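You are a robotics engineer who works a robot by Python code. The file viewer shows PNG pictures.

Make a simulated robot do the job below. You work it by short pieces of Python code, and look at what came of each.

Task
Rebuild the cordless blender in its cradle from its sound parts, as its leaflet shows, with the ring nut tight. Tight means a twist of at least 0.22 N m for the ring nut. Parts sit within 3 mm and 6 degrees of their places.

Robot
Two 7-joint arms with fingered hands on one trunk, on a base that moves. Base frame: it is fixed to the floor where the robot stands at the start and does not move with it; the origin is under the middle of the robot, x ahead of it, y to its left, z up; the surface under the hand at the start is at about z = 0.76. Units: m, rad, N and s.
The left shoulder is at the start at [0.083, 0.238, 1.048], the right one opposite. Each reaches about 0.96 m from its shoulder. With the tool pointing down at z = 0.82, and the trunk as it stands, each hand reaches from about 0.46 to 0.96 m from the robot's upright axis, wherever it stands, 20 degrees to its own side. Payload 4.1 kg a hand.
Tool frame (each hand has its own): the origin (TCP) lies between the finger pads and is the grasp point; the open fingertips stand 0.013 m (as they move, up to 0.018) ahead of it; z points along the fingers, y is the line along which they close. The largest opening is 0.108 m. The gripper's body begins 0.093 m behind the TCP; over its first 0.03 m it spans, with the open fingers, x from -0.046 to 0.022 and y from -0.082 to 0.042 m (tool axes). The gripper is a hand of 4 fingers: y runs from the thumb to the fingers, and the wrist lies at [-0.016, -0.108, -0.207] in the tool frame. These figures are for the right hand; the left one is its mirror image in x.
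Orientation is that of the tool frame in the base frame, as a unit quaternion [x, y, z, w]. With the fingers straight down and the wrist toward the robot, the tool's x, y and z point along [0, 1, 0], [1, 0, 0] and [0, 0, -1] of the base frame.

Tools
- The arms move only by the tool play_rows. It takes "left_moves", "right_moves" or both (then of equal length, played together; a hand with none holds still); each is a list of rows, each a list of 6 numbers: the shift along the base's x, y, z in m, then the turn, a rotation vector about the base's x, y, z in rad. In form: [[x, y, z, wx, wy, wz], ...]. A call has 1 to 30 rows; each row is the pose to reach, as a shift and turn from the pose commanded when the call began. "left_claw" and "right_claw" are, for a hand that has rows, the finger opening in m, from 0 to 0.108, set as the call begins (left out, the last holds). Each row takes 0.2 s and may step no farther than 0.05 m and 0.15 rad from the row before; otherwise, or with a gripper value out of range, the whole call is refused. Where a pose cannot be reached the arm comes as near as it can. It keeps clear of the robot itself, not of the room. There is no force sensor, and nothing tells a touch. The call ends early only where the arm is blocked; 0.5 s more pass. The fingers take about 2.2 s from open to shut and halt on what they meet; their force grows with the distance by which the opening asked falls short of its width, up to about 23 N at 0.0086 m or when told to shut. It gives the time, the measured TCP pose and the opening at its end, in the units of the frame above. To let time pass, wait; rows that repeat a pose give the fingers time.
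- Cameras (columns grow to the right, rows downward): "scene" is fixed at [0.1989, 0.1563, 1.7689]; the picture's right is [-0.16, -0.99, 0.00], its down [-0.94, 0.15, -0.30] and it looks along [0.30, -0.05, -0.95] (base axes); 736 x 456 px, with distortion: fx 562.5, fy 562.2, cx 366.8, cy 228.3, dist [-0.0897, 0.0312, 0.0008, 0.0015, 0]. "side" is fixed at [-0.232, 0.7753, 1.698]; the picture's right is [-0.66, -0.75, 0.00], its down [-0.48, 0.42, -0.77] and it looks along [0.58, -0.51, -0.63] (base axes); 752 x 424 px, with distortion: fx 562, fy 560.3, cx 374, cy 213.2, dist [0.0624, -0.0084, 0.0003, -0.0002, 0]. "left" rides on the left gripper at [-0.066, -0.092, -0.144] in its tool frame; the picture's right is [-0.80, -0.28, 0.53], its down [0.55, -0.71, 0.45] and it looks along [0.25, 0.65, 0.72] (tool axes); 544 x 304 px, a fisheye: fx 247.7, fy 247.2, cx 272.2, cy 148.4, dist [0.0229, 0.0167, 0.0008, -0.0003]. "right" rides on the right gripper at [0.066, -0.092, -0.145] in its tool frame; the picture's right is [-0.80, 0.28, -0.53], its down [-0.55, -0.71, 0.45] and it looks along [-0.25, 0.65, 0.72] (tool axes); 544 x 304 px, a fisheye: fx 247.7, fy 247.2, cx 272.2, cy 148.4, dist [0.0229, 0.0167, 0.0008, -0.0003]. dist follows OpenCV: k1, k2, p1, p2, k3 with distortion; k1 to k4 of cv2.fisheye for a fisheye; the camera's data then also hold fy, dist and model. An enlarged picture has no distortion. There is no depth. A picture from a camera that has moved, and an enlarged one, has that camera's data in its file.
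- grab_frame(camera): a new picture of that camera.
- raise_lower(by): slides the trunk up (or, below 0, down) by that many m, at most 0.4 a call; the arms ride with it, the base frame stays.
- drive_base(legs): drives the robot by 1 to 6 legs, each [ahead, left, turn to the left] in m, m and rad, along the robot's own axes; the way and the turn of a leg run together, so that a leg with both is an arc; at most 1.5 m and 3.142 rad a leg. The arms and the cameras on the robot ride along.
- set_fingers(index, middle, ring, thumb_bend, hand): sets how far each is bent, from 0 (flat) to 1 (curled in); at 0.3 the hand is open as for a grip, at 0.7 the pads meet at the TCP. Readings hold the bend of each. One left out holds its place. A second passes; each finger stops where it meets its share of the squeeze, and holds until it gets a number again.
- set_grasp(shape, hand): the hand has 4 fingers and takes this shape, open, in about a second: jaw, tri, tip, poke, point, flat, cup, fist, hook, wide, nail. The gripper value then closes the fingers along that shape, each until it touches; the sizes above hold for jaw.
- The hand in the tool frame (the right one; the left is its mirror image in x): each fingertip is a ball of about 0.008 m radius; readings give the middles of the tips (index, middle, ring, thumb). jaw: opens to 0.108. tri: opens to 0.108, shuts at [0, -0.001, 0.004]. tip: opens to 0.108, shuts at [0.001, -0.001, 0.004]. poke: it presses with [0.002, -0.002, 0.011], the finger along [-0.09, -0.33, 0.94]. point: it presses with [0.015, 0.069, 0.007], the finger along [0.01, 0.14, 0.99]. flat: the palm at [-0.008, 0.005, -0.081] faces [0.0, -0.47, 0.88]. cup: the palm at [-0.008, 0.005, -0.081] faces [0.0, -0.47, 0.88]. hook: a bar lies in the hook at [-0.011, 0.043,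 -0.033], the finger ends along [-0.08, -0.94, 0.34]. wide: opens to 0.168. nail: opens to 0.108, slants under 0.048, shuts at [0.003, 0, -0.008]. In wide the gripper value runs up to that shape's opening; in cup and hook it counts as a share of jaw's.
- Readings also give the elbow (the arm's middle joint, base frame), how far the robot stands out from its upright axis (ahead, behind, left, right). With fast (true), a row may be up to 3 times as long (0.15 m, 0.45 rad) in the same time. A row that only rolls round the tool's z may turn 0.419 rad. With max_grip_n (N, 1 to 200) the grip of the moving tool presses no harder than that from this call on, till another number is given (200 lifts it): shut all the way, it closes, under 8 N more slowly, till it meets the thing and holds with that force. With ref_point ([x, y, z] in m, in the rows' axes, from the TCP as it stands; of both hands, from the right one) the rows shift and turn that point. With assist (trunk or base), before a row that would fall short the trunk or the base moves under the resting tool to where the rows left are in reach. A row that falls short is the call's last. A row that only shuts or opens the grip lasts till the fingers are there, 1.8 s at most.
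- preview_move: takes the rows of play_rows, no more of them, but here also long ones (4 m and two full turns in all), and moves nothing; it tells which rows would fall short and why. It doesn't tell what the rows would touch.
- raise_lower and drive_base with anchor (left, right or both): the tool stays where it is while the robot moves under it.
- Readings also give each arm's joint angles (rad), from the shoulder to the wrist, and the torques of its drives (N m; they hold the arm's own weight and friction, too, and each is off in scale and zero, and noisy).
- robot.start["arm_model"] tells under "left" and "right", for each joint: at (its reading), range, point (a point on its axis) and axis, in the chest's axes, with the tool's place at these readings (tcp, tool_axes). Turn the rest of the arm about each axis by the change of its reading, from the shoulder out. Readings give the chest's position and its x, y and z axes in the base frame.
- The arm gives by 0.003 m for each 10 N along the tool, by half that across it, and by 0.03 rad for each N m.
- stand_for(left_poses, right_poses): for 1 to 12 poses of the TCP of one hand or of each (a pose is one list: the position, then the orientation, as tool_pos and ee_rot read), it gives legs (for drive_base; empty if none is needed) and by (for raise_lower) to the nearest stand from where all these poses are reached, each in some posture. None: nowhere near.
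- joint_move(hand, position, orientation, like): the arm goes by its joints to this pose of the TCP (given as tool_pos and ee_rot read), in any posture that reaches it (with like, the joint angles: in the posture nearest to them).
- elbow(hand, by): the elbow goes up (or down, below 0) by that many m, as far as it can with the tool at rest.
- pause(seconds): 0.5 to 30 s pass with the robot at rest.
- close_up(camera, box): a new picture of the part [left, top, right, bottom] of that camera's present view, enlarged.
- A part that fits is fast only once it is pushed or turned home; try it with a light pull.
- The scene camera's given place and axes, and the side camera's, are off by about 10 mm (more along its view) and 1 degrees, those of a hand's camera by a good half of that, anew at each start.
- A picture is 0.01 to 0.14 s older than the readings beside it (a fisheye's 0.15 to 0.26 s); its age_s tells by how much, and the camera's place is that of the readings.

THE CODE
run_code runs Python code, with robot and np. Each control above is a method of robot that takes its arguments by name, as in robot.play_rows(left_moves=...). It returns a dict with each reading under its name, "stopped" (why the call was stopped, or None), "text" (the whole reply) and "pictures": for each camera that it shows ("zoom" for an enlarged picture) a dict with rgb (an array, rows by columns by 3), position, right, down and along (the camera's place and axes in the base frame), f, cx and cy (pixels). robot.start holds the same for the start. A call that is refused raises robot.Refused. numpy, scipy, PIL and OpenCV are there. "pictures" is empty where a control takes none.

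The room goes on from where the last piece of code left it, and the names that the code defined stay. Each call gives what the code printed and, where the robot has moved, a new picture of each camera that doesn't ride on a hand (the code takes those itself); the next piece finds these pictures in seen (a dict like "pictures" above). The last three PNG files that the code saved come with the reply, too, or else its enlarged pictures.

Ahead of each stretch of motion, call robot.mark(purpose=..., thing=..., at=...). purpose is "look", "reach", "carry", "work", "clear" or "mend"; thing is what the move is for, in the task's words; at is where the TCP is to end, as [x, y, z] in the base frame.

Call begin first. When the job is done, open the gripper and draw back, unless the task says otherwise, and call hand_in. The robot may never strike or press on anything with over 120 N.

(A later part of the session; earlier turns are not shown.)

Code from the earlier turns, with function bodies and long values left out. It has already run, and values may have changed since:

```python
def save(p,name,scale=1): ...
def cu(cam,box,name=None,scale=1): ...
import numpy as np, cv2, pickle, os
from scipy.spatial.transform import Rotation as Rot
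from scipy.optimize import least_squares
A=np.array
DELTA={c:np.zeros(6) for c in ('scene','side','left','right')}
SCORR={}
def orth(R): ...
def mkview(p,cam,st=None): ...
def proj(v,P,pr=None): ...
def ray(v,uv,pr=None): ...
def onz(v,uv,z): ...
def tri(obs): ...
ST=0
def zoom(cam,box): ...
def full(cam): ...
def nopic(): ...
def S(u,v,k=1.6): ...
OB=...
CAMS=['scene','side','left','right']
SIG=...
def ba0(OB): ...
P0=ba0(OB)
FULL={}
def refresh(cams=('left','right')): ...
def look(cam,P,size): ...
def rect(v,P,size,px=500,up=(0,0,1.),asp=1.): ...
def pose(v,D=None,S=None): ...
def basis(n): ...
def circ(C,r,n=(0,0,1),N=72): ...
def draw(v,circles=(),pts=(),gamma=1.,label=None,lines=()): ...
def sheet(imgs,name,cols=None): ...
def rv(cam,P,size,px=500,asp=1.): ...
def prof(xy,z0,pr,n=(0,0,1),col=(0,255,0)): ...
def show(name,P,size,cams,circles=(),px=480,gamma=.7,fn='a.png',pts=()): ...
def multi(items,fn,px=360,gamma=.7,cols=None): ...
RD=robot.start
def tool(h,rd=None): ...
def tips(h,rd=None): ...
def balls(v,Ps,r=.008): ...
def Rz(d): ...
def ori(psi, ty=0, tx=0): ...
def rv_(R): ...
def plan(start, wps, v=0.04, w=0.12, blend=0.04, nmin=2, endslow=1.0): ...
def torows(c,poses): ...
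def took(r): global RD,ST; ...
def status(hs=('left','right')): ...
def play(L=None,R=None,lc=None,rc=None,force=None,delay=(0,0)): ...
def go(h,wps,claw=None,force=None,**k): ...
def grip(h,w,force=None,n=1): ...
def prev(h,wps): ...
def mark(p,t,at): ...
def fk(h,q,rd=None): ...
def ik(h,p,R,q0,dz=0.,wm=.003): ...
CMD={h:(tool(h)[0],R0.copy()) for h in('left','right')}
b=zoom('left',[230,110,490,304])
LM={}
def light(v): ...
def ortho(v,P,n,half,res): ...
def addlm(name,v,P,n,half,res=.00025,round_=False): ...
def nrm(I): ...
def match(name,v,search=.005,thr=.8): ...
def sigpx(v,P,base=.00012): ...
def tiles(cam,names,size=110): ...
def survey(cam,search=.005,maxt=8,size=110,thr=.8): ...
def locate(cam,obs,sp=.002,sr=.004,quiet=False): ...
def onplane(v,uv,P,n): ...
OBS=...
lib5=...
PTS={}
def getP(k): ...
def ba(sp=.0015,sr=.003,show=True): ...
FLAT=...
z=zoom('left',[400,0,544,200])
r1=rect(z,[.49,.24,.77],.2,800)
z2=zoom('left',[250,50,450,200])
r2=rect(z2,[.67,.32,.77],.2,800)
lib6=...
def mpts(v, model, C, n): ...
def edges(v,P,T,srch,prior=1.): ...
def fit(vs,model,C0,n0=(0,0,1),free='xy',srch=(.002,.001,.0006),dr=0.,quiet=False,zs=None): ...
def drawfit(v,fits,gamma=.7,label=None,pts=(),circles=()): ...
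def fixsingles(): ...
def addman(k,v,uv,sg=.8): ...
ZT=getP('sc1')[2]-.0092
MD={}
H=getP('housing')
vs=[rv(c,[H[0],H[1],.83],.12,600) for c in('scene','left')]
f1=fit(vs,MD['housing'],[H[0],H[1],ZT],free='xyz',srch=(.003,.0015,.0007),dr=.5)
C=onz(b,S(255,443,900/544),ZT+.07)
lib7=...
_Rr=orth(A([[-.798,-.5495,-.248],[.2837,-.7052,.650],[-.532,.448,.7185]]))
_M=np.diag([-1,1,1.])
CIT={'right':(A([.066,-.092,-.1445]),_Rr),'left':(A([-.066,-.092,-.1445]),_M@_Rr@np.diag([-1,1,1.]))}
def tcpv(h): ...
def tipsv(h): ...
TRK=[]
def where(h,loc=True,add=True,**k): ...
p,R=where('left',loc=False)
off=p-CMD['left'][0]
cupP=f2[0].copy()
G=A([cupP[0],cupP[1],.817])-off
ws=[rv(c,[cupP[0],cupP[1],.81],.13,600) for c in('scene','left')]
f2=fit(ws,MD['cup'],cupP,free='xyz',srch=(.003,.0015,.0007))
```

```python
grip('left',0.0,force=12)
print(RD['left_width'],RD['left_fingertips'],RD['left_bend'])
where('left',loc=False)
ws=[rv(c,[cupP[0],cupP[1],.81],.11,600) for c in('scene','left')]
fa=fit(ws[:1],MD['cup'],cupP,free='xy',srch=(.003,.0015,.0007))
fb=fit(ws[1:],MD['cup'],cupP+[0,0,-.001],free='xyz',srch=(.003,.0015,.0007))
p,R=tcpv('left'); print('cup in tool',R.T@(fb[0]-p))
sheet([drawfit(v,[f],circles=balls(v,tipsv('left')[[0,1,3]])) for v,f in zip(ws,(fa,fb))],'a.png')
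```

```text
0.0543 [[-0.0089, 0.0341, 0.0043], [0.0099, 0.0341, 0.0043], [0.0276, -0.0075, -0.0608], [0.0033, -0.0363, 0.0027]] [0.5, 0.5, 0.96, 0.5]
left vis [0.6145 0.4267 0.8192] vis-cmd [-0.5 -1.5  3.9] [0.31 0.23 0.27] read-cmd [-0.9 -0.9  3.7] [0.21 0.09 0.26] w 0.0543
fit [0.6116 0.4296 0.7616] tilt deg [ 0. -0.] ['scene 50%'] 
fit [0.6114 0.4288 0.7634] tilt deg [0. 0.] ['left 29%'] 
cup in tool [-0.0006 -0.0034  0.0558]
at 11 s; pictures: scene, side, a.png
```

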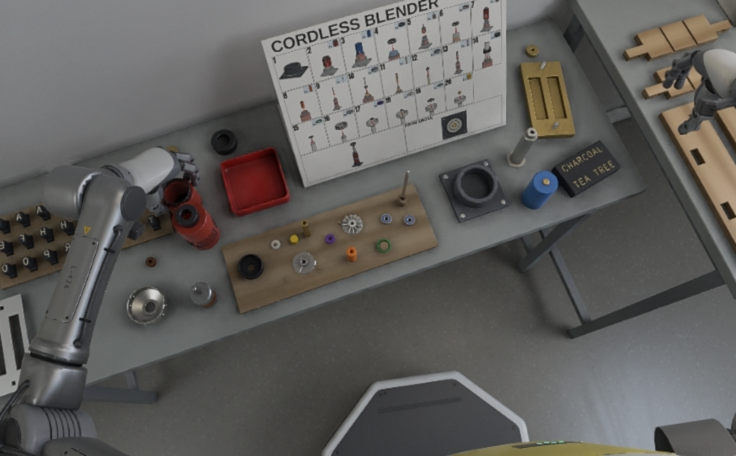

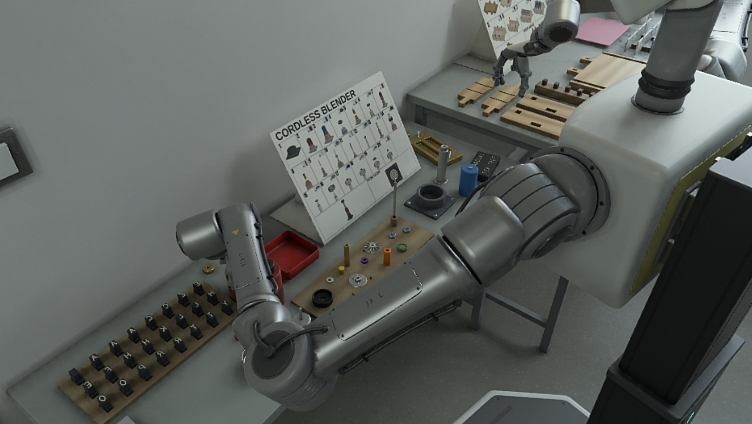

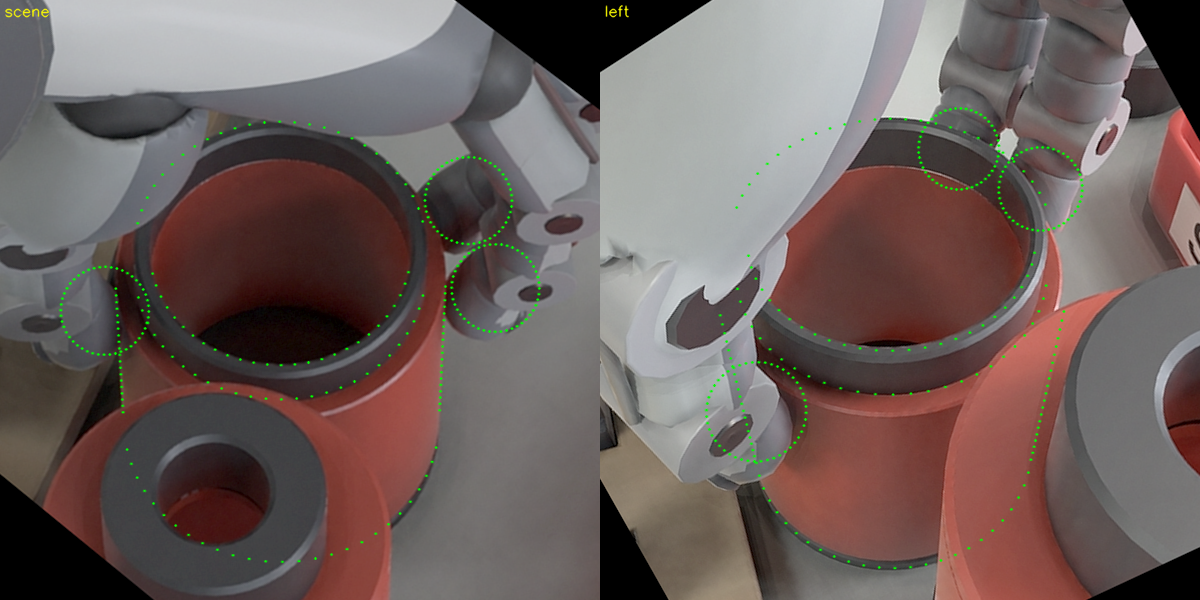

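```python
AX=np.mean([getP('sc%d'%i) for i in(1,2,3,4)],0); print(AX,getP('cradle'))
c=CMD['left'][0]
wl=[(c+[.004,0,.10],ori(-42)),([.60,.30,1.0],ori(-25)),([AX[0],AX[1]+.07,1.0],ori(35)),([AX[0],AX[1],.95],ori(44.6)),([AX[0]+.002,AX[1]+.002,.868],ori(44.6))]
prev('left',wl)
mark('carry','battery cup (lower housing)',wl[-1][0])
go('left',wl,blend=.06); status(['left'])
where('left',maxt=10); where('right',maxt=10)
ba(show=3); fixsingles()
sheet([FULL['left']['rgb'],FULL['right']['rgb']],'a.png')
```

```text
[ 0.565  -0.1187  0.7681] [ 0.5647 -0.1188  0.7977]
every row is in reach
left fingertips at the last pose, as now bent (base frame): [[0.596, -0.1, 0.866], [0.583, -0.087, 0.866], [0.541, -0.104, 0.931], [0.538, -0.141, 0.867]]
left pos [ 0.5666 -0.1177  0.8696] err mm [-0.4 -1.   1.6] rot err deg [-0.26 -0.02  0.12] w 0.0516 q [ 1.56  0.12 -1.73  1.63  1.16 -1.7   2.67]
locate ('left', 7) n 18 in 15 med 0.93 corr mm [0.6 0.1 1.5] deg [-0.13  0.17 -0.02] sd mm [0.26 0.14 0.23]
left vis [ 0.5648 -0.116   0.8709] vis-cmd [-2.2  0.7  2.9] [-0.22  0.08  0.05] read-cmd [-0.4 -1.   1.6] [-0.26 -0.02  0.12] w 0.0516
locate ('right', 7) n 8 in 8 med 0.23 corr mm [-0.4  0.5  1.2] deg [0.02 0.05 0.  ] sd mm [1.17 0.63 0.69]
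right vis [ 0.5775 -0.4109  1.0014] vis-cmd [-2.5 -0.9  1.4] [ 0.09 -0.08 -0.22] read-cmd [-1.5 -2.   0.6] [ 0.15 -0.18 -0.14] w 0.0667
scene [7.9 3.6 6.4] [ 0.57  0.13 -1.09] sd [2.3 2.5 3.9]
side [-4.8 -1.8 -4.7] [-0.2   0.03 -0.33] sd [3.7 3.1 5. ]
left [0.5 3.1 2.3] [-0.17 -0.24  0.23] sd [1.9 1.8 2.3]
right [-0.9 -0.8 -8.2] [-0.   -0.22  0.84] sd [2.2 2.1 2.5]
('right', 0) [-0.6 -0.7  0.6] [ 0.05 -0.05 -0.02] 19
('right', 4) [ 0.8  0.7 -0.8] [ 0.03  0.   -0.06] 8
('right', 7) [-0.3  0.2  0.6] [0.03 0.03 0.01] 8
obs 218 med 0.30 out [('mount', 'side', None, 5.2)] pt sd [1.6 1.5 2.5]
at 16 s; pictures: scene, side, a.png
```

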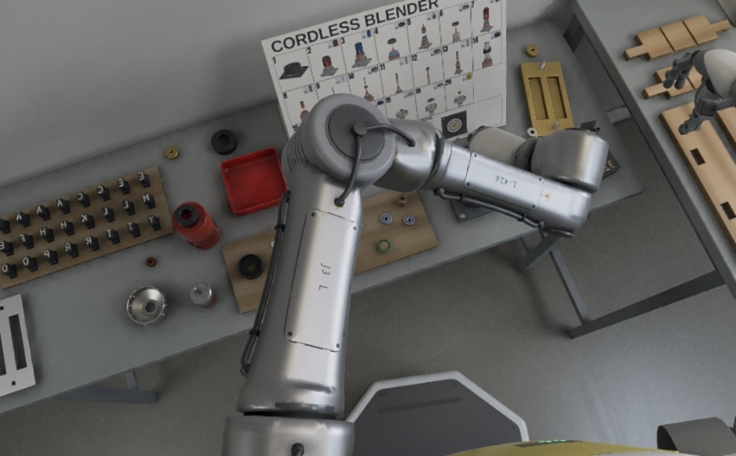

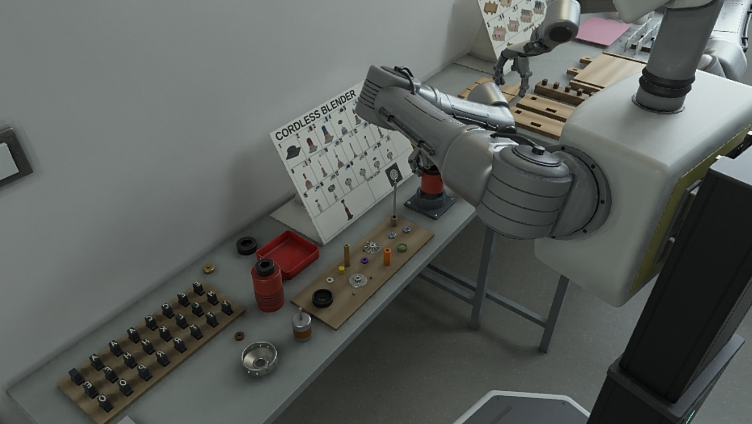

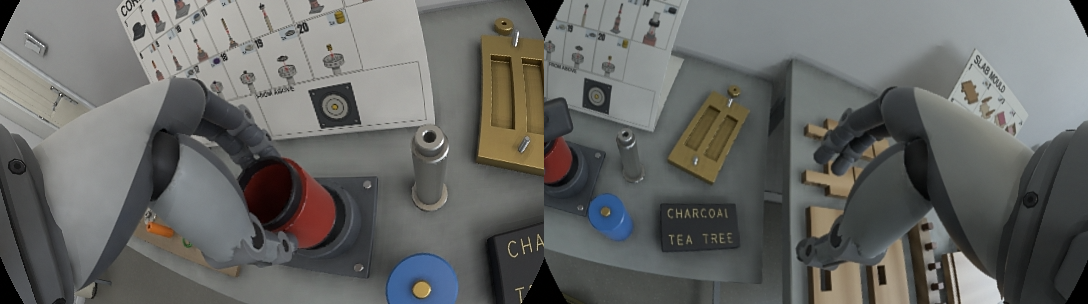

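```python
AX=np.mean([getP('sc%d'%i) for i in(1,2,3,4)],0); print(AX,RD['left_fingertips'])
p,R=tcpv('left'); C0=p+R@A([-.0006,-.0034,.0558])
vs=[rv(c,[AX[0],AX[1],.835],.13,560) for c in('side','left','right')]
f=fit(vs,MD['cup'],C0,free='xyzt',srch=(.003,.0015,.0007))
MD['cradle']=[('c',31,-1.5,'all'),('c',32.5,0,'all'),('c',37.5,0,'all'),('s',39,-28,-3)]
g=fit(vs,MD['cradle'],[AX[0],AX[1],AX[2]+.0295],free='xyz',srch=(.001,.0006),dr=.3)
print('cup in tool',R.T@(f[0]-p))
sheet([drawfit(v,[f,g]) for v in vs],'a.png')
```

```text
[ 0.5649 -0.1185  0.7677] [[-0.0102, 0.0338, 0.0048], [0.0099, 0.0341, 0.0043], [0.0283, -0.0041, -0.0715], [0.0031, -0.0352, 0.003]]
fit [ 0.5616 -0.117   0.8132] tilt deg [ 0.77 -0.62] ['side 30%', 'left 56%', 'right 19%'] 
fit [ 0.5645 -0.1185  0.7983] tilt deg [-0.  0.] ['side 65%', 'left 66%', 'right 66%'] r [30.71 32.21 37.54 39.1 ]
cup in tool [ 0.0013 -0.0027  0.057 ]
at 16 s; pictures: a.png
```

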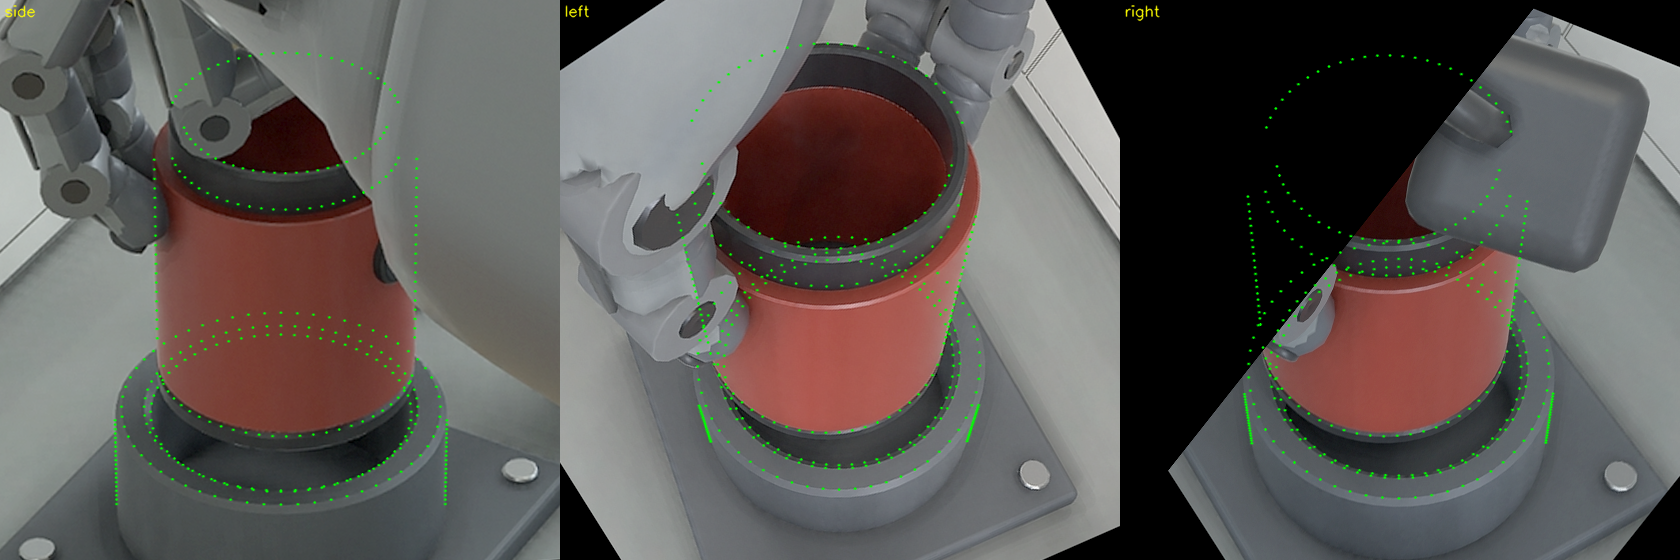

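```python
def aligned(h,C,n,T,keep=1.):
    # commanded pose that brings the held part's point C to T and its axis n upright
    n=A(n,float)/np.linalg.norm(n); w=np.cross(n,[0,0,1.])*keep; Q=Rot.from_rotvec(w).as_matrix(); p,R=CMD[h]
    return A(T,float)+Q@(p-C),Q@R
AXY=A([.5647,-.1185]); 
def at(z): return A([AXY[0],AXY[1],z])
Cb=f[0]-.003*f[1]
w1=aligned('left',Cb,f[1],at(.802)); w2=aligned('left',Cb,f[1],at(.7665))
mark('carry','battery cup (lower housing)',w2[0])
play(L=plan(CMD['left'],[w1],v=.012)+plan(w1,[w2],v=.008)); status(['left'])
where('left',maxt=6)
MD['cup']=[('c',26.5,72.5,'far'),('c',23.4,72.5,'near'),('s',30,33,61),('c',26.5,64.5,'near')]
vs=[rv(c,at(.81),.12,560) for c in('side','left','right')]
f=fit(vs,MD['cup'],at(.7665),free='xyzt',srch=(.002,.001,.0006)); print(RD['left_joint torques'])
sheet([drawfit(v,[f]) for v in vs],'a.png')
```

```text
left pos [ 0.5682 -0.1185  0.8274] err mm [-1.1 -0.9  3. ] rot err deg [-0.1  -0.05  0.12] w 0.0516 q [ 1.49  0.08 -1.78  1.56  1.09 -1.65  2.68]
locate ('left', 8) n 14 in 14 med 0.42 corr mm [-0.7  1.3  1.4] deg [-0.07  0.05 -0.06] sd mm [0.37 0.15 0.41]
left vis [ 0.5666 -0.1157  0.8272] vis-cmd [-2.7  1.9  2.9] [-0.11 -0.04  0.03] read-cmd [-1.1 -0.9  3. ] [-0.1  -0.05  0.12] w 0.0516
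fit [ 0.5647 -0.1176  0.7663] tilt deg [0.08 0.27] ['side 50%', 'left 49%', 'right 11%'] 
[19.79, 5.73, 7.52, -1.55, -1.12, -0.57, -0.06]
at 18 s; pictures: scene, side, a.png
```

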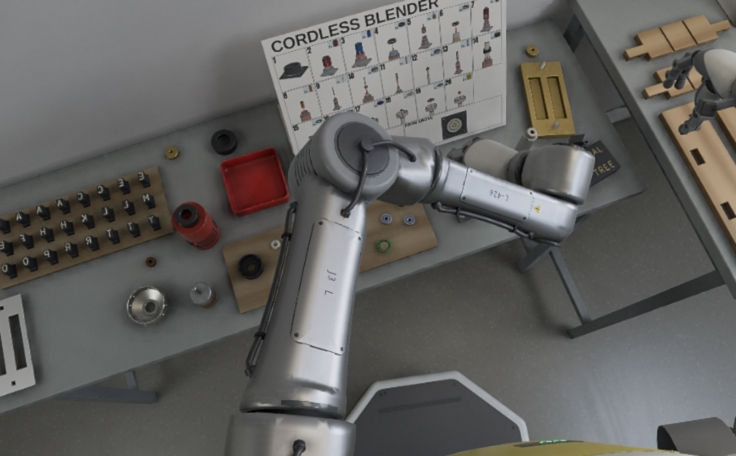

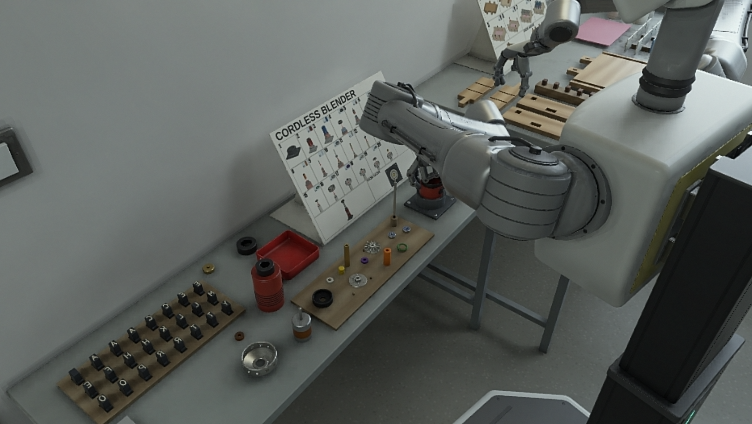

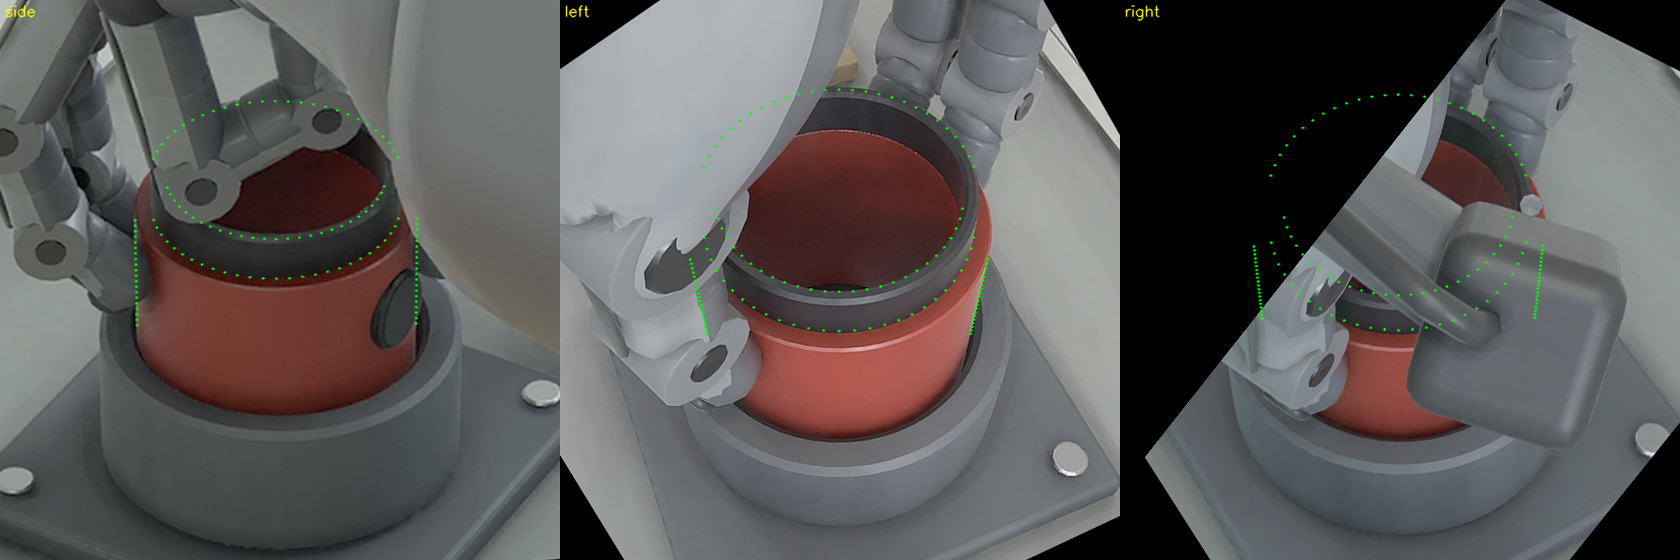

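```python
def turned(h,C,deg,dz=0.,frm=None):
    p,R=frm or CMD[h]; Q=Rz(deg); C=A(C,float); return C+Q@(p-C)+[0,0,dz],Q@R
off=tcpv('left')[0]-CMD['left'][0]
w=turned('left',at(.8)-off,7,-.0025); w=(w[0]+[0,-.0004,0],w[1])
mark('work','battery cup (lower housing)',w[0])
go('left',[w],v=.01,w=.06); print(RD['left_joint torques'])
where('left',maxt=6)
vs=[rv(c,at(.81),.12,480) for c in('side','left')]
f=fit(vs,MD['cup'],at(.7665),free='xyzt',srch=(.002,.001,.0006))
sheet([drawfit(v,[f]) for v in vs],'a.png')
```

```text
[17.85, 4.78, 6.78, -1.22, -0.67, -0.23, -0.05]
locate ('left', 9) n 13 in 13 med 0.38 corr mm [-1.5  2.7  1.7] deg [-0.11 -0.07 -0.14] sd mm [0.37 0.13 0.43]
left vis [ 0.5664 -0.1155  0.8268] vis-cmd [-2.5  2.3  4.9] [ 0.1  -0.14 -0.35] read-cmd [-0.9 -1.   5.2] [ 0.18 -0.14 -0.28] w 0.0513
fit [ 0.5649 -0.1177  0.7663] tilt deg [-0.21  0.3 ] ['side 52%', 'left 55%']
at 20 s; pictures: scene, side, a.png
```

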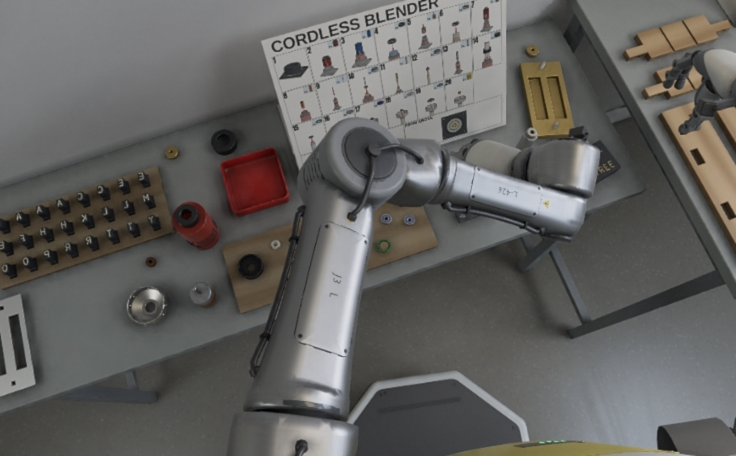

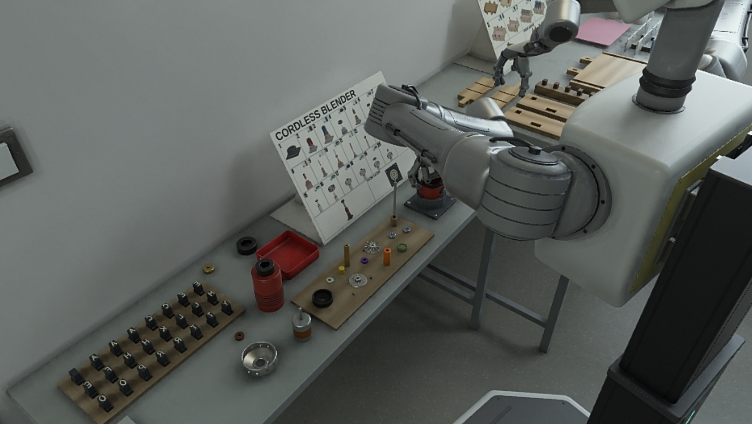

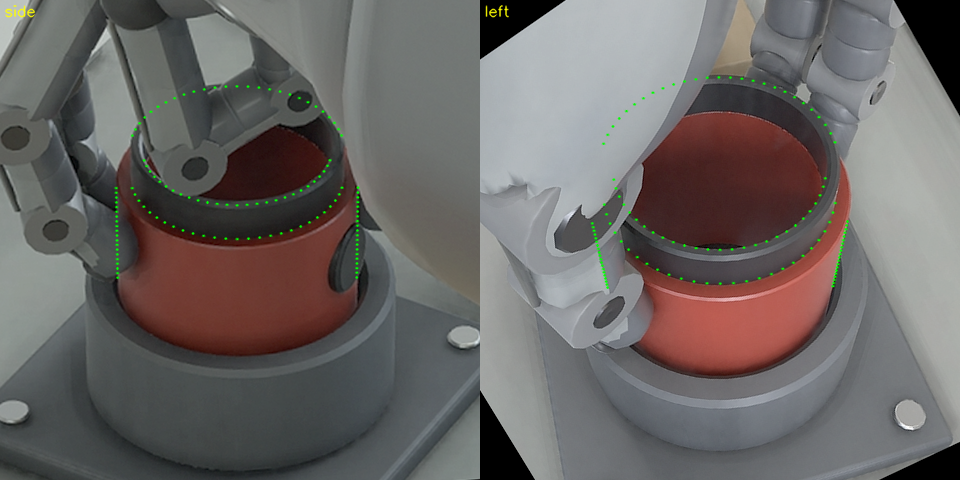

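```python
mark('clear','battery cup (lower housing)',CMD['left'][0]+[0,0,.1])
grip('left',.074)
c=CMD['left'][0]; M=getP('mount'); B=getP('batt'); print(M,B)
wl=[(c+[0,0,.06],CMD['left'][1]),([c[0]-.01,c[1]+.03,.97],ori(40)),([.50,.15,.96],ori(-20)),([M[0]+.002,M[1],.88],ori(-45)),([M[0]+.002,M[1],.815],ori(-45))]
wr=[([B[0]+.002,B[1]-.02,.95],ori(-36)),([B[0]+.002,B[1],.878],ori(-40))]
prev('left',wl); prev('right',wr)
mark('reach','battery',wr[-1][0])
L=plan(CMD['left'],wl,blend=.05); Rr=plan(CMD['right'],wr); print(len(L),len(Rr))
play(L=L,R=Rr,delay=(0,max(len(L)-len(Rr),12))); status()
where('left'); where('right'); ba(show=0) ; fixsingles()
sheet([FULL['left']['rgb'],FULL['right']['rgb']],'a.png')
```

```text
[0.47   0.3146 0.7788] [ 0.5336 -0.2293  0.8437]
every row is in reach
left fingertips at the last pose, as now bent (base frame): [[0.495, 0.276, 0.812], [0.509, 0.288, 0.812], [0.484, 0.338, 0.878], [0.442, 0.349, 0.814]]
right hand would fall short: row 1, 2 (row 1: the arm would meet the other arm; short by 0.029 m and 0.07 rad; the last pose is in reach with the trunk moved by 0.2 m; with assist the robot looks for a place from which the rows are in reach)
right fingertips at the last pose, as now bent (base frame): [[0.572, -0.25, 0.875], [0.559, -0.264, 0.876], [0.512, -0.246, 0.94], [0.501, -0.207, 0.877]]
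21 8
left pos [0.472  0.3137 0.8167] err mm [-0.  -0.9  1.7] rot err deg [0.   0.   0.03] w 0.0752 q [ 1.02  1.49 -1.9   2.13  0.06 -0.22  1.19]
right pos [ 0.5353 -0.2304  0.8807] err mm [-0.3 -1.1  2.7] rot err deg [0.11 0.3  0.41] w 0.0667 q [ 1.01  0.99 -1.15  2.08 -2.44  1.76 -1.23]
locate ('left', 11) n 16 in 16 med 0.43 corr mm [-2.1  1.4  0.7] deg [-0.08  0.06  0.05] sd mm [0.19 0.28 0.34]
left vis [0.4691 0.3149 0.8173] vis-cmd [-2.9  0.4  2.3] [-0.04  0.08  0.1 ] read-cmd [-0.  -0.9  1.7] [0.   0.   0.03] w 0.0752
locate ('right', 11) n 8 in 8 med 0.37 corr mm [-0.9  2.3  0.2] deg [-0.06  0.08 -0.  ] sd mm [0.61 0.47 0.4 ]
right vis [ 0.5331 -0.2284  0.8793] vis-cmd [-2.5  0.8  1.3] [-0.03  0.27  0.21] read-cmd [-0.3 -1.1  2.7] [0.11 0.3  0.41] w 0.0667
at 27 s; pictures: scene, side, a.png
```

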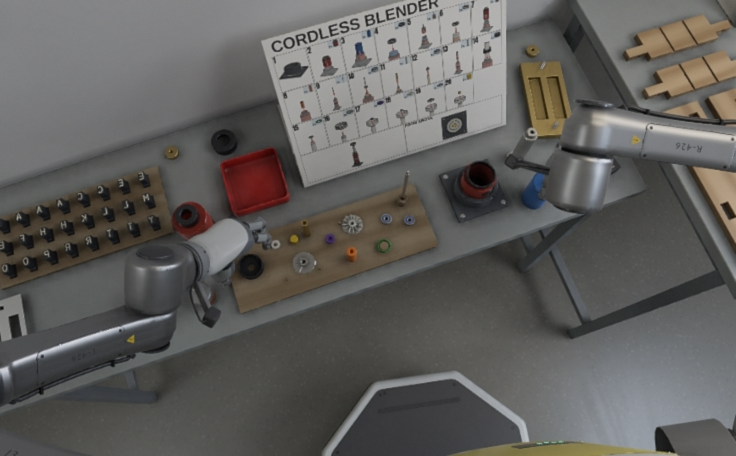

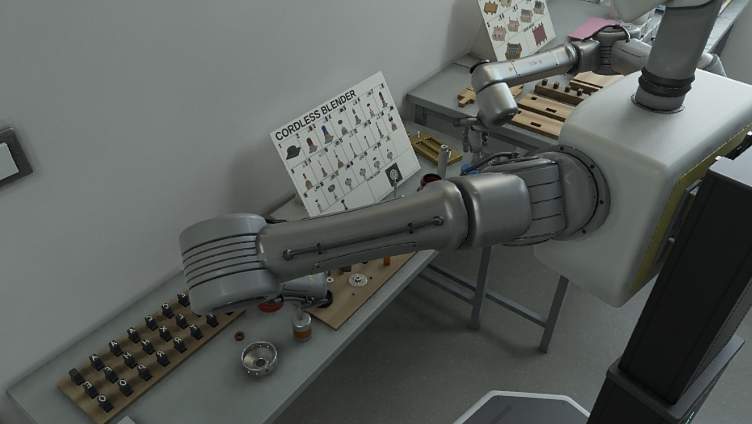

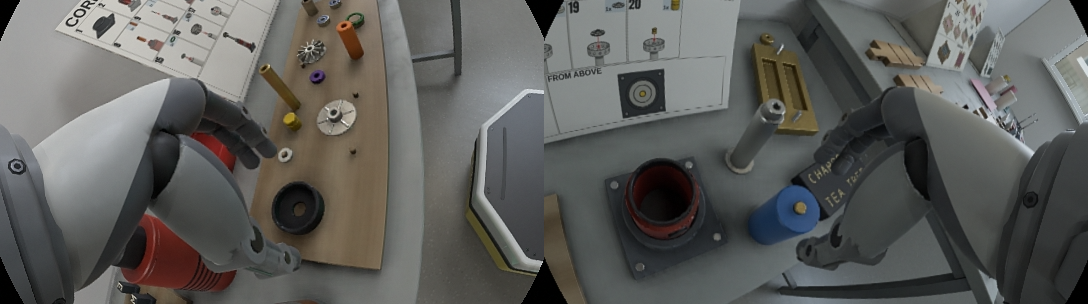

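```python
ZT=getP('sc1')[2]-.009; print(ZT,np.mean([getP('sc%d'%i) for i in(1,2,3,4)],0))
MD['batt']=[('c',22.5,80,'far'),('c',21,81.5,'near'),('s',22.5,8,76),('c',22.5,1.5,'near')]
B=getP('batt'); vs=[rv(c,[B[0],B[1],.81],.12,500) for c in('scene','right')]
fB=fit(vs,MD['batt'],[B[0],B[1],ZT],free='xyz',dr=.3)
ws=[rv(c,at(.82),.1,500) for c in('scene','right')]
fC=fit(ws,MD['cup'],at(.7663),free='xyz')
sheet([drawfit(v,[fB]) for v in vs]+[drawfit(v,[fC]) for v in ws],'a.png')
T=tipsv('right')[[0,1,3]]; us=[rv(c,T.mean(0),.12,600) for c in('side','right')]
sheet([draw(v,balls(v,T),gamma=.6) for v in us],'b.png')
```

```text
0.7583241588037206 [ 0.5655 -0.1199  0.7673]
fit [ 0.5341 -0.2309  0.7589] tilt deg [0. 0.] ['scene 57%', 'right 89%'] r [22.93 21.3  22.73 23.04]
fit [ 0.5653 -0.1191  0.7669] tilt deg [-0. -0.] ['scene 86%', 'right 92%']
at 27 s; pictures: a.png, b.png
```

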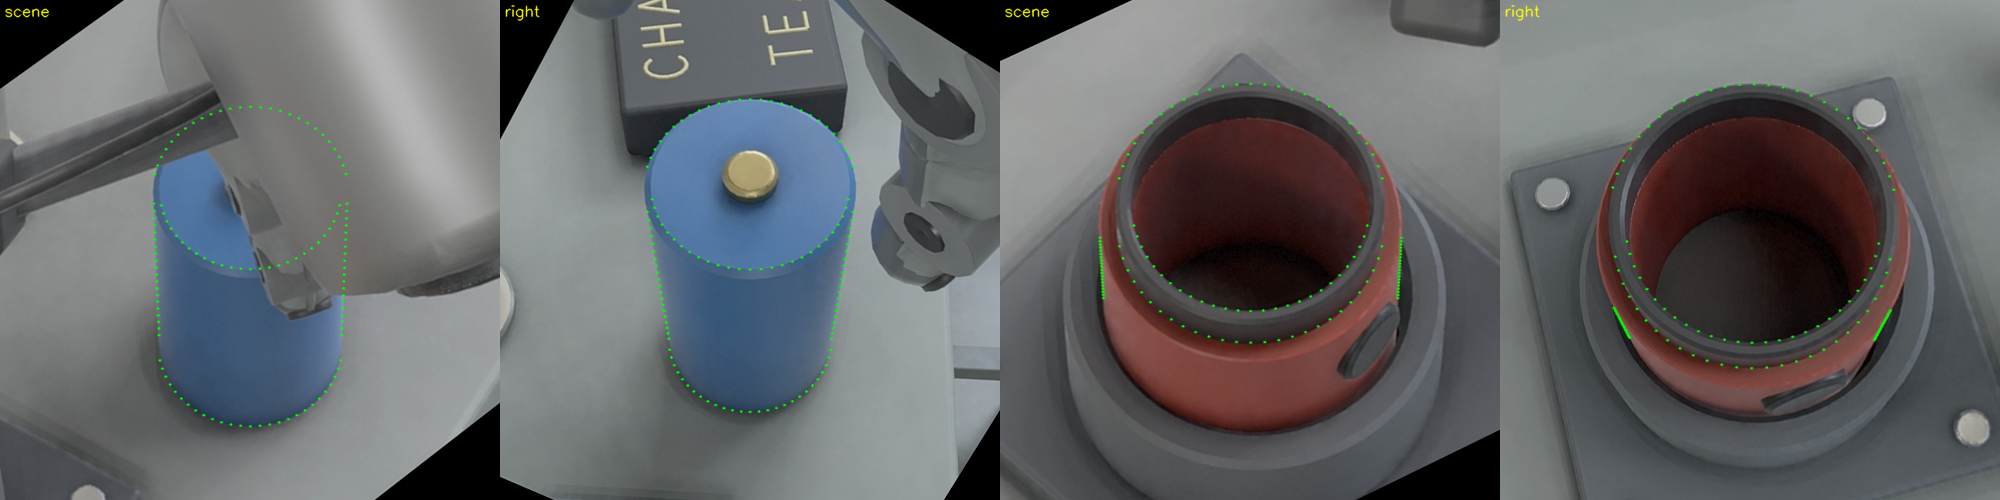

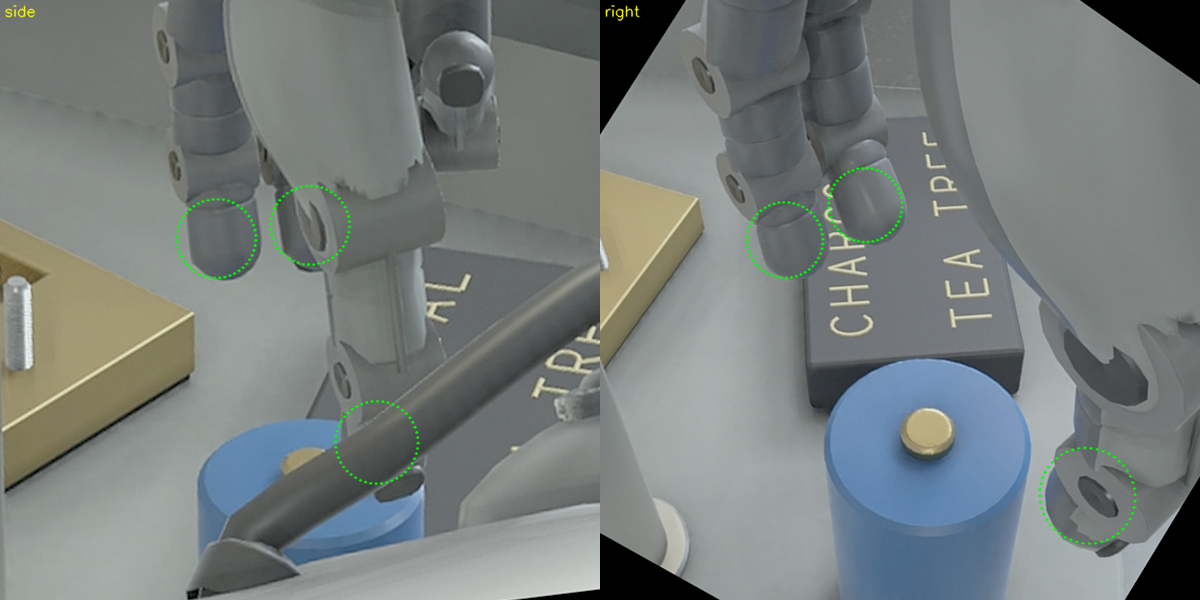

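```python
def hfind(v,uv,axy,r):
    # height at which the ray through uv meets the upright cylinder (both hits)
    p,d=ray(v,uv); q=p[:2]-axy[:2]; a=d[:2]@d[:2]; b=2*q@d[:2]; c=q@q-r*r; D=np.sqrt(max(b*b-4*a*c,0)); return [p[2]+d[2]*(-b+s*D)/(2*a) for s in(-1,1)]
print('cup floor',hfind(ws[1],(255,208),fC[0],.0234),hfind(ws[0],(250,242),fC[0],.0234))
MD['batt']=[('c',22.8,80,'far'),('c',21.3,81.5,'near'),('s',22.8,8,76),('c',22.8,1.5,'near')]
def offs(h): return tcpv(h)[0]-CMD[h][0]
G=A([fB[0][0],fB[0][1],.8392])-offs('right')+ori(-40)@A([.001,0,0])
mark('reach','battery',G)
go('right',[(G,ori(-40))],v=.02,claw=.060)
grip('right',0,force=14); print(RD['right_fingertips'])
p,R=where('right')
vs=[rv(c,[B[0],B[1],.815],.11,500) for c in('scene','right')]
fB2=fit(vs,MD['batt'],fB[0],free='xyt'); print('in tool',R.T@(fB2[0]+.078*fB2[1]-p))
sheet([drawfit(v,[fB2],circles=balls(v,tipsv('right')[[0,1,3]])) for v in vs],'a.png')
```

```text
cup floor [np.float64(0.9146001976674679), np.float64(0.7741629946206613)] [np.float64(0.8700126736629177), np.float64(0.7734580124957441)]
[[0.0105, 0.0258, 0.0036], [-0.0096, 0.0257, 0.0041], [-0.0268, -0.0071, -0.0647], [-0.0017, -0.0273, 0.0025]]
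locate ('right', 13) n 6 in 6 med 0.38 corr mm [0.9 0.4 0. ] deg [ 0.08  0.   -0.07] sd mm [0.32 0.63 0.24]
right vis [ 0.5352 -0.2319  0.8396] vis-cmd [-1.1 -1.6  1.4] [0.02 0.2  0.22] read-cmd [0.3 0.3 2.6] [0.11 0.3  0.31] w 0.0377
fit [ 0.5338 -0.2304  0.7589] tilt deg [ 0.19 -0.18] ['scene 41%', 'right 67%'] 
in tool [ 0.0003 -0.0016  0.0027]
at 29 s; pictures: scene, side, a.png
```

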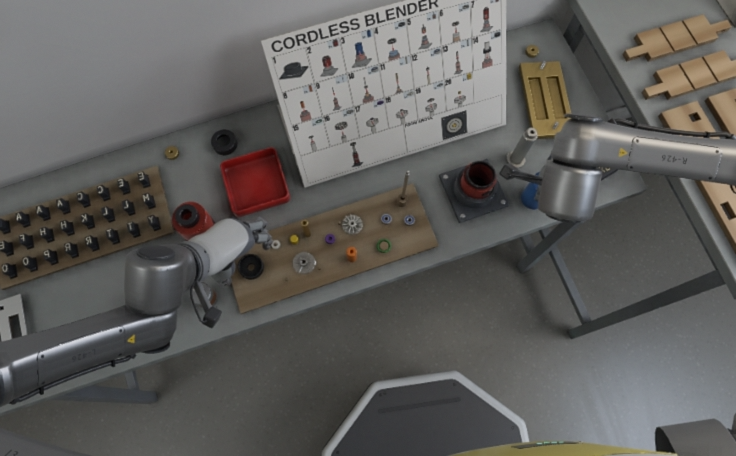

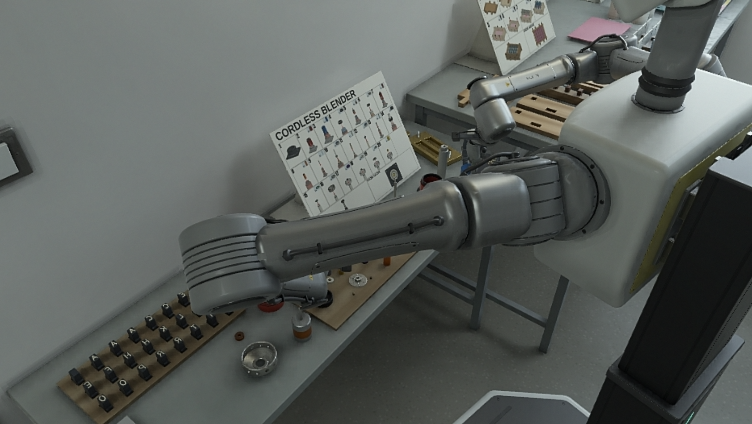

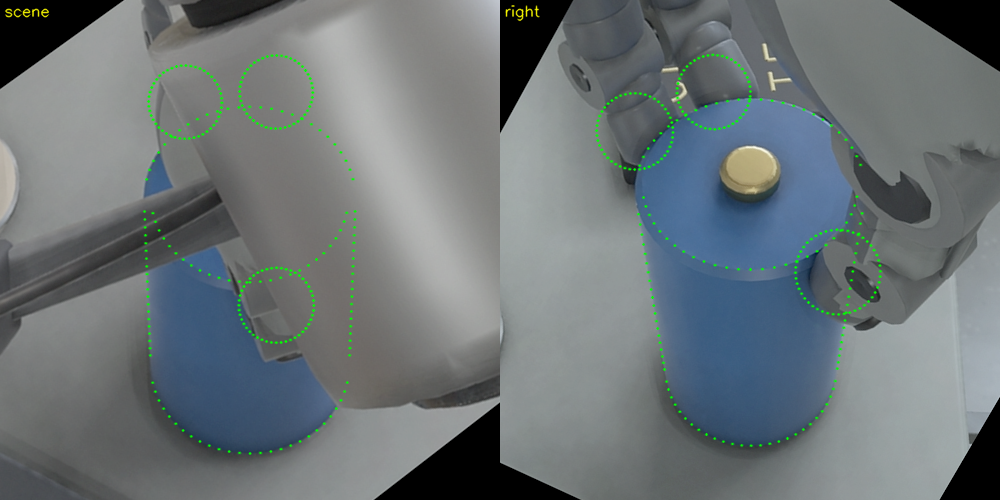

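```python
c=CMD['right'][0]; CUP=fC[0].copy(); AXY=CUP[:2].copy()
T=at(.8394+.007); w=aligned('right',fB2[0],fB2[1],T)
mark('carry','battery',w[0])
go('right',[(c+[0,0,.105],CMD['right'][1]),(w[0]+[0,0,.018],w[1]),w],blend=.03,v=.035)
p,R=where('right')
vs=[rv(c,at(.875),.14,560) for c in('scene','right','side')]
f=fit(vs[:2],MD['batt'],T,free='xyzt',zs=.0005); g=fit(vs[:2],MD['cup'],CUP,free='xy',srch=(.001,.0005))
sheet([drawfit(v,[f,g]) for v in vs],'a.png')
```

```text
locate ('right', 14) n 18 in 18 med 0.63 corr mm [ 2.8  0.1 -0.6] deg [ 0.   -0.05 -0.03] sd mm [0.26 0.22 0.21]
right vis [ 0.5675 -0.12    0.9278] vis-cmd [ 0.  -1.2  2.1] [-0.16  0.12  0.14] read-cmd [-0.3 -1.1  2. ] [-0.23  0.    0.31] w 0.0361
fit [ 0.566 -0.118  0.847] tilt deg [0.25 0.16] ['scene 14%', 'right 81%'] 
fit [ 0.5654 -0.1188  0.7669] tilt deg [ 0. -0.] ['scene 47%', 'right 67%']
at 32 s; pictures: scene, side, a.png
```

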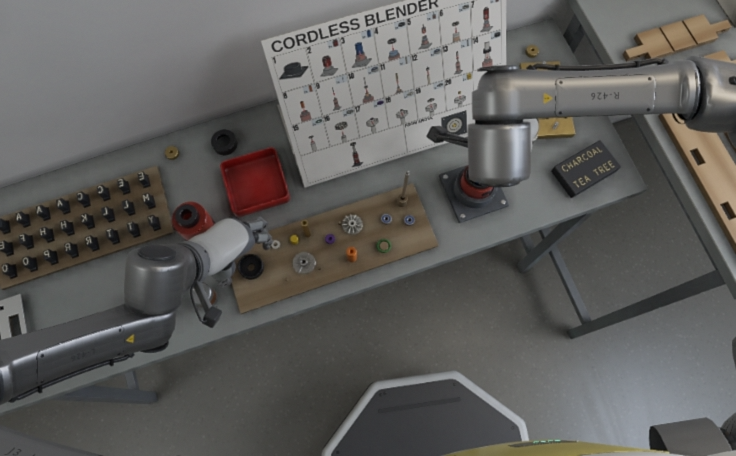

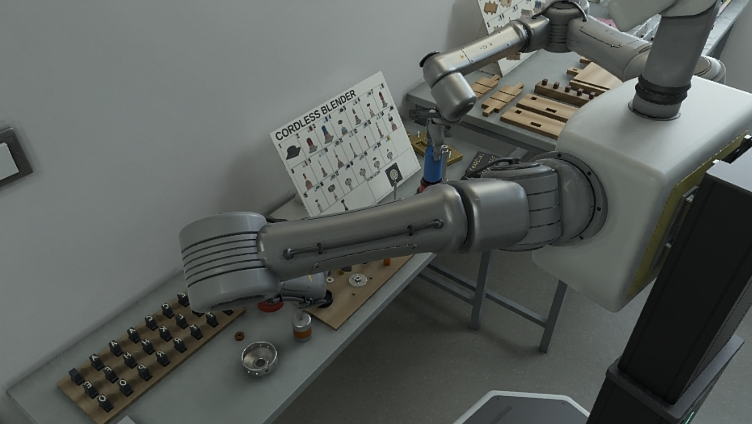

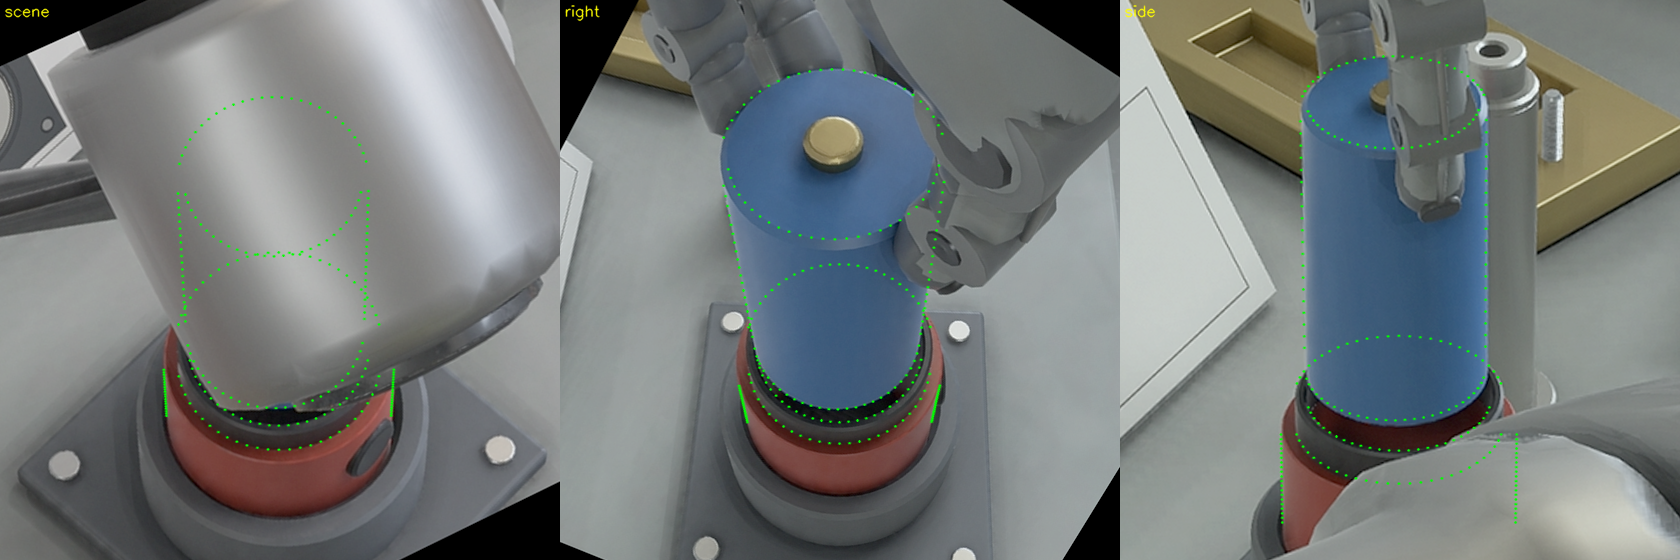

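```python
f=fit(vs[1:],MD['batt'],f[0],f[1],free='xyzt',zs=.0005,srch=(.001,.0005)); AXY=g[0][:2].copy()
def insert(h,f,z1,z2,v1=.012,v2=.012,C=None):
    C=f[0] if C is None else C
    w1=aligned(h,C,f[1],at(z1)); w2=aligned(h,C,f[1],at(z2))
    x=plan(CMD[h],[w1,w2],v=v2,blend=.003)
    return w2,x
w2,x=insert('right',f,.843,.7725,v2=.012)
mark('carry','battery',w2[0]); play(R=x)
p,R=where('right',maxt=5)
vs=[rv(c,at(.845),.09,500) for c in('right','side')]
MD['batt_top']=[('c',22.8,80,'far'),('c',21.3,81.5,'near'),('c',22.8,80,'near')]
f=fit(vs,MD['batt_top'],at(.774),free='xyz')
sheet([drawfit(v,[f]) for v in vs],'a.png')
```

```text
fit [ 0.5661 -0.1186  0.8455] tilt deg [ 0.46 -0.03] ['right 75%', 'side 42%'] 
locate ('right', 15) n 8 in 8 med 0.21 corr mm [ 0.1 -0.5 -1.2] deg [-0.1   0.   -0.03] sd mm [0.35 0.43 0.35]
right vis [ 0.566  -0.1202  0.8539] vis-cmd [-0.1 -1.2  1.2] [-0.3   0.11  0.08] read-cmd [-0.2 -1.4  1.3] [-0.16  0.1   0.16] w 0.0361
fit [ 0.565  -0.1183  0.7726] tilt deg [0. 0.] ['right 71%', 'side 45%']
at 34 s; pictures: scene, side, a.png
```

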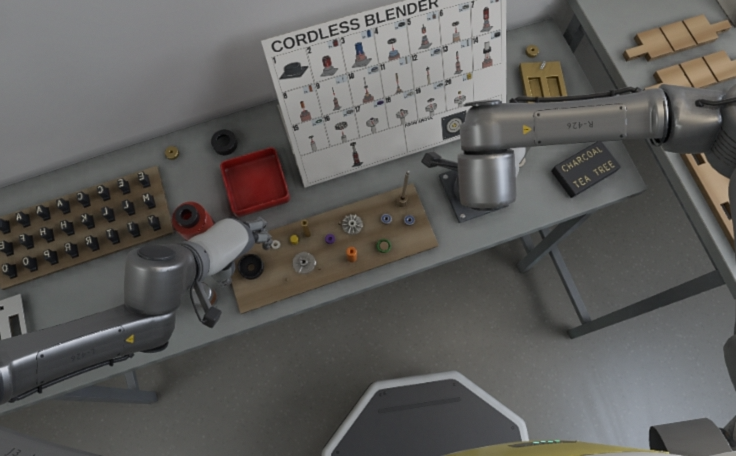

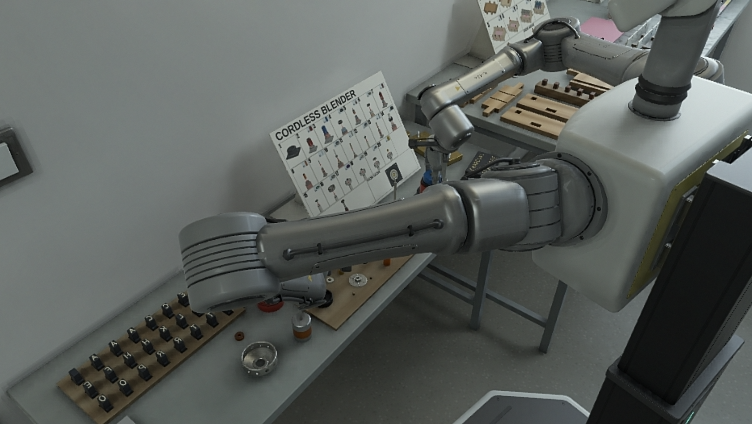

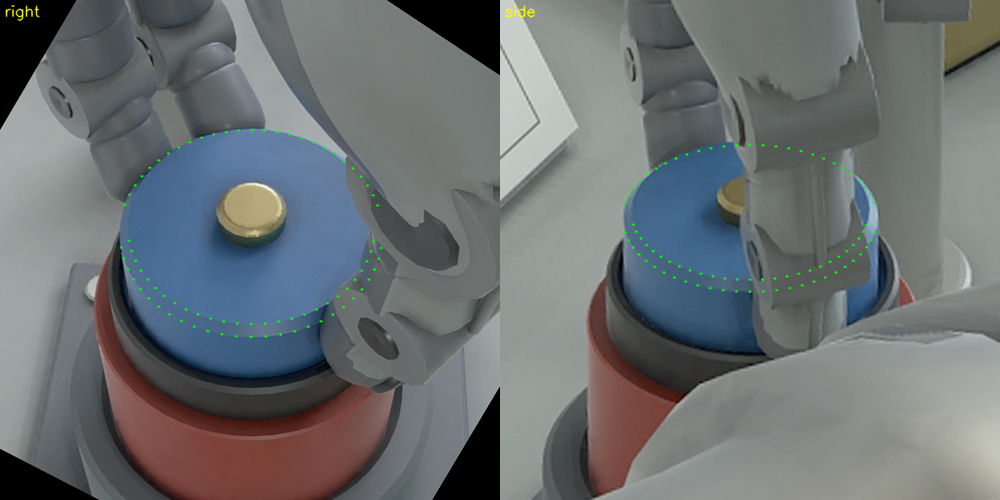

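```python
def nudge(h,d,v=.006): return go(h,[(CMD[h][0]+A(d,float),CMD[h][1])],v=v)
mark('work','battery',CMD['right'][0]+[0,0,-.003]); t0=A(RD['right_joint torques'])
nudge('right',[0,0,-.003]); print(A(RD['right_joint torques'])-t0)
p,R=where('right',maxt=5)
vs=[rv(c,at(.845),.09,500) for c in('right','side')]
f=fit(vs,MD['batt_top'],at(.772),free='xyz'); nopic()
```

```text
[-2.94 -1.78 -2.12 -0.41  0.55 -0.47 -0.06]
locate ('right', 16) n 6 in 6 med 0.33 corr mm [0.7 0.9 0. ] deg [-0.03  0.05  0.04] sd mm [0.44 0.55 0.49]
right vis [ 0.566  -0.1203  0.8535] vis-cmd [-0.1 -1.3  3.8] [-0.26  0.09  0.11] read-cmd [-0.3 -1.6  4.5] [-0.11 -0.    0.16] w 0.0367
fit [ 0.565  -0.1186  0.7725] tilt deg [-0.  0.] ['right 70%', 'side 51%']
at 35 s; pictures: scene, side, n.png
```

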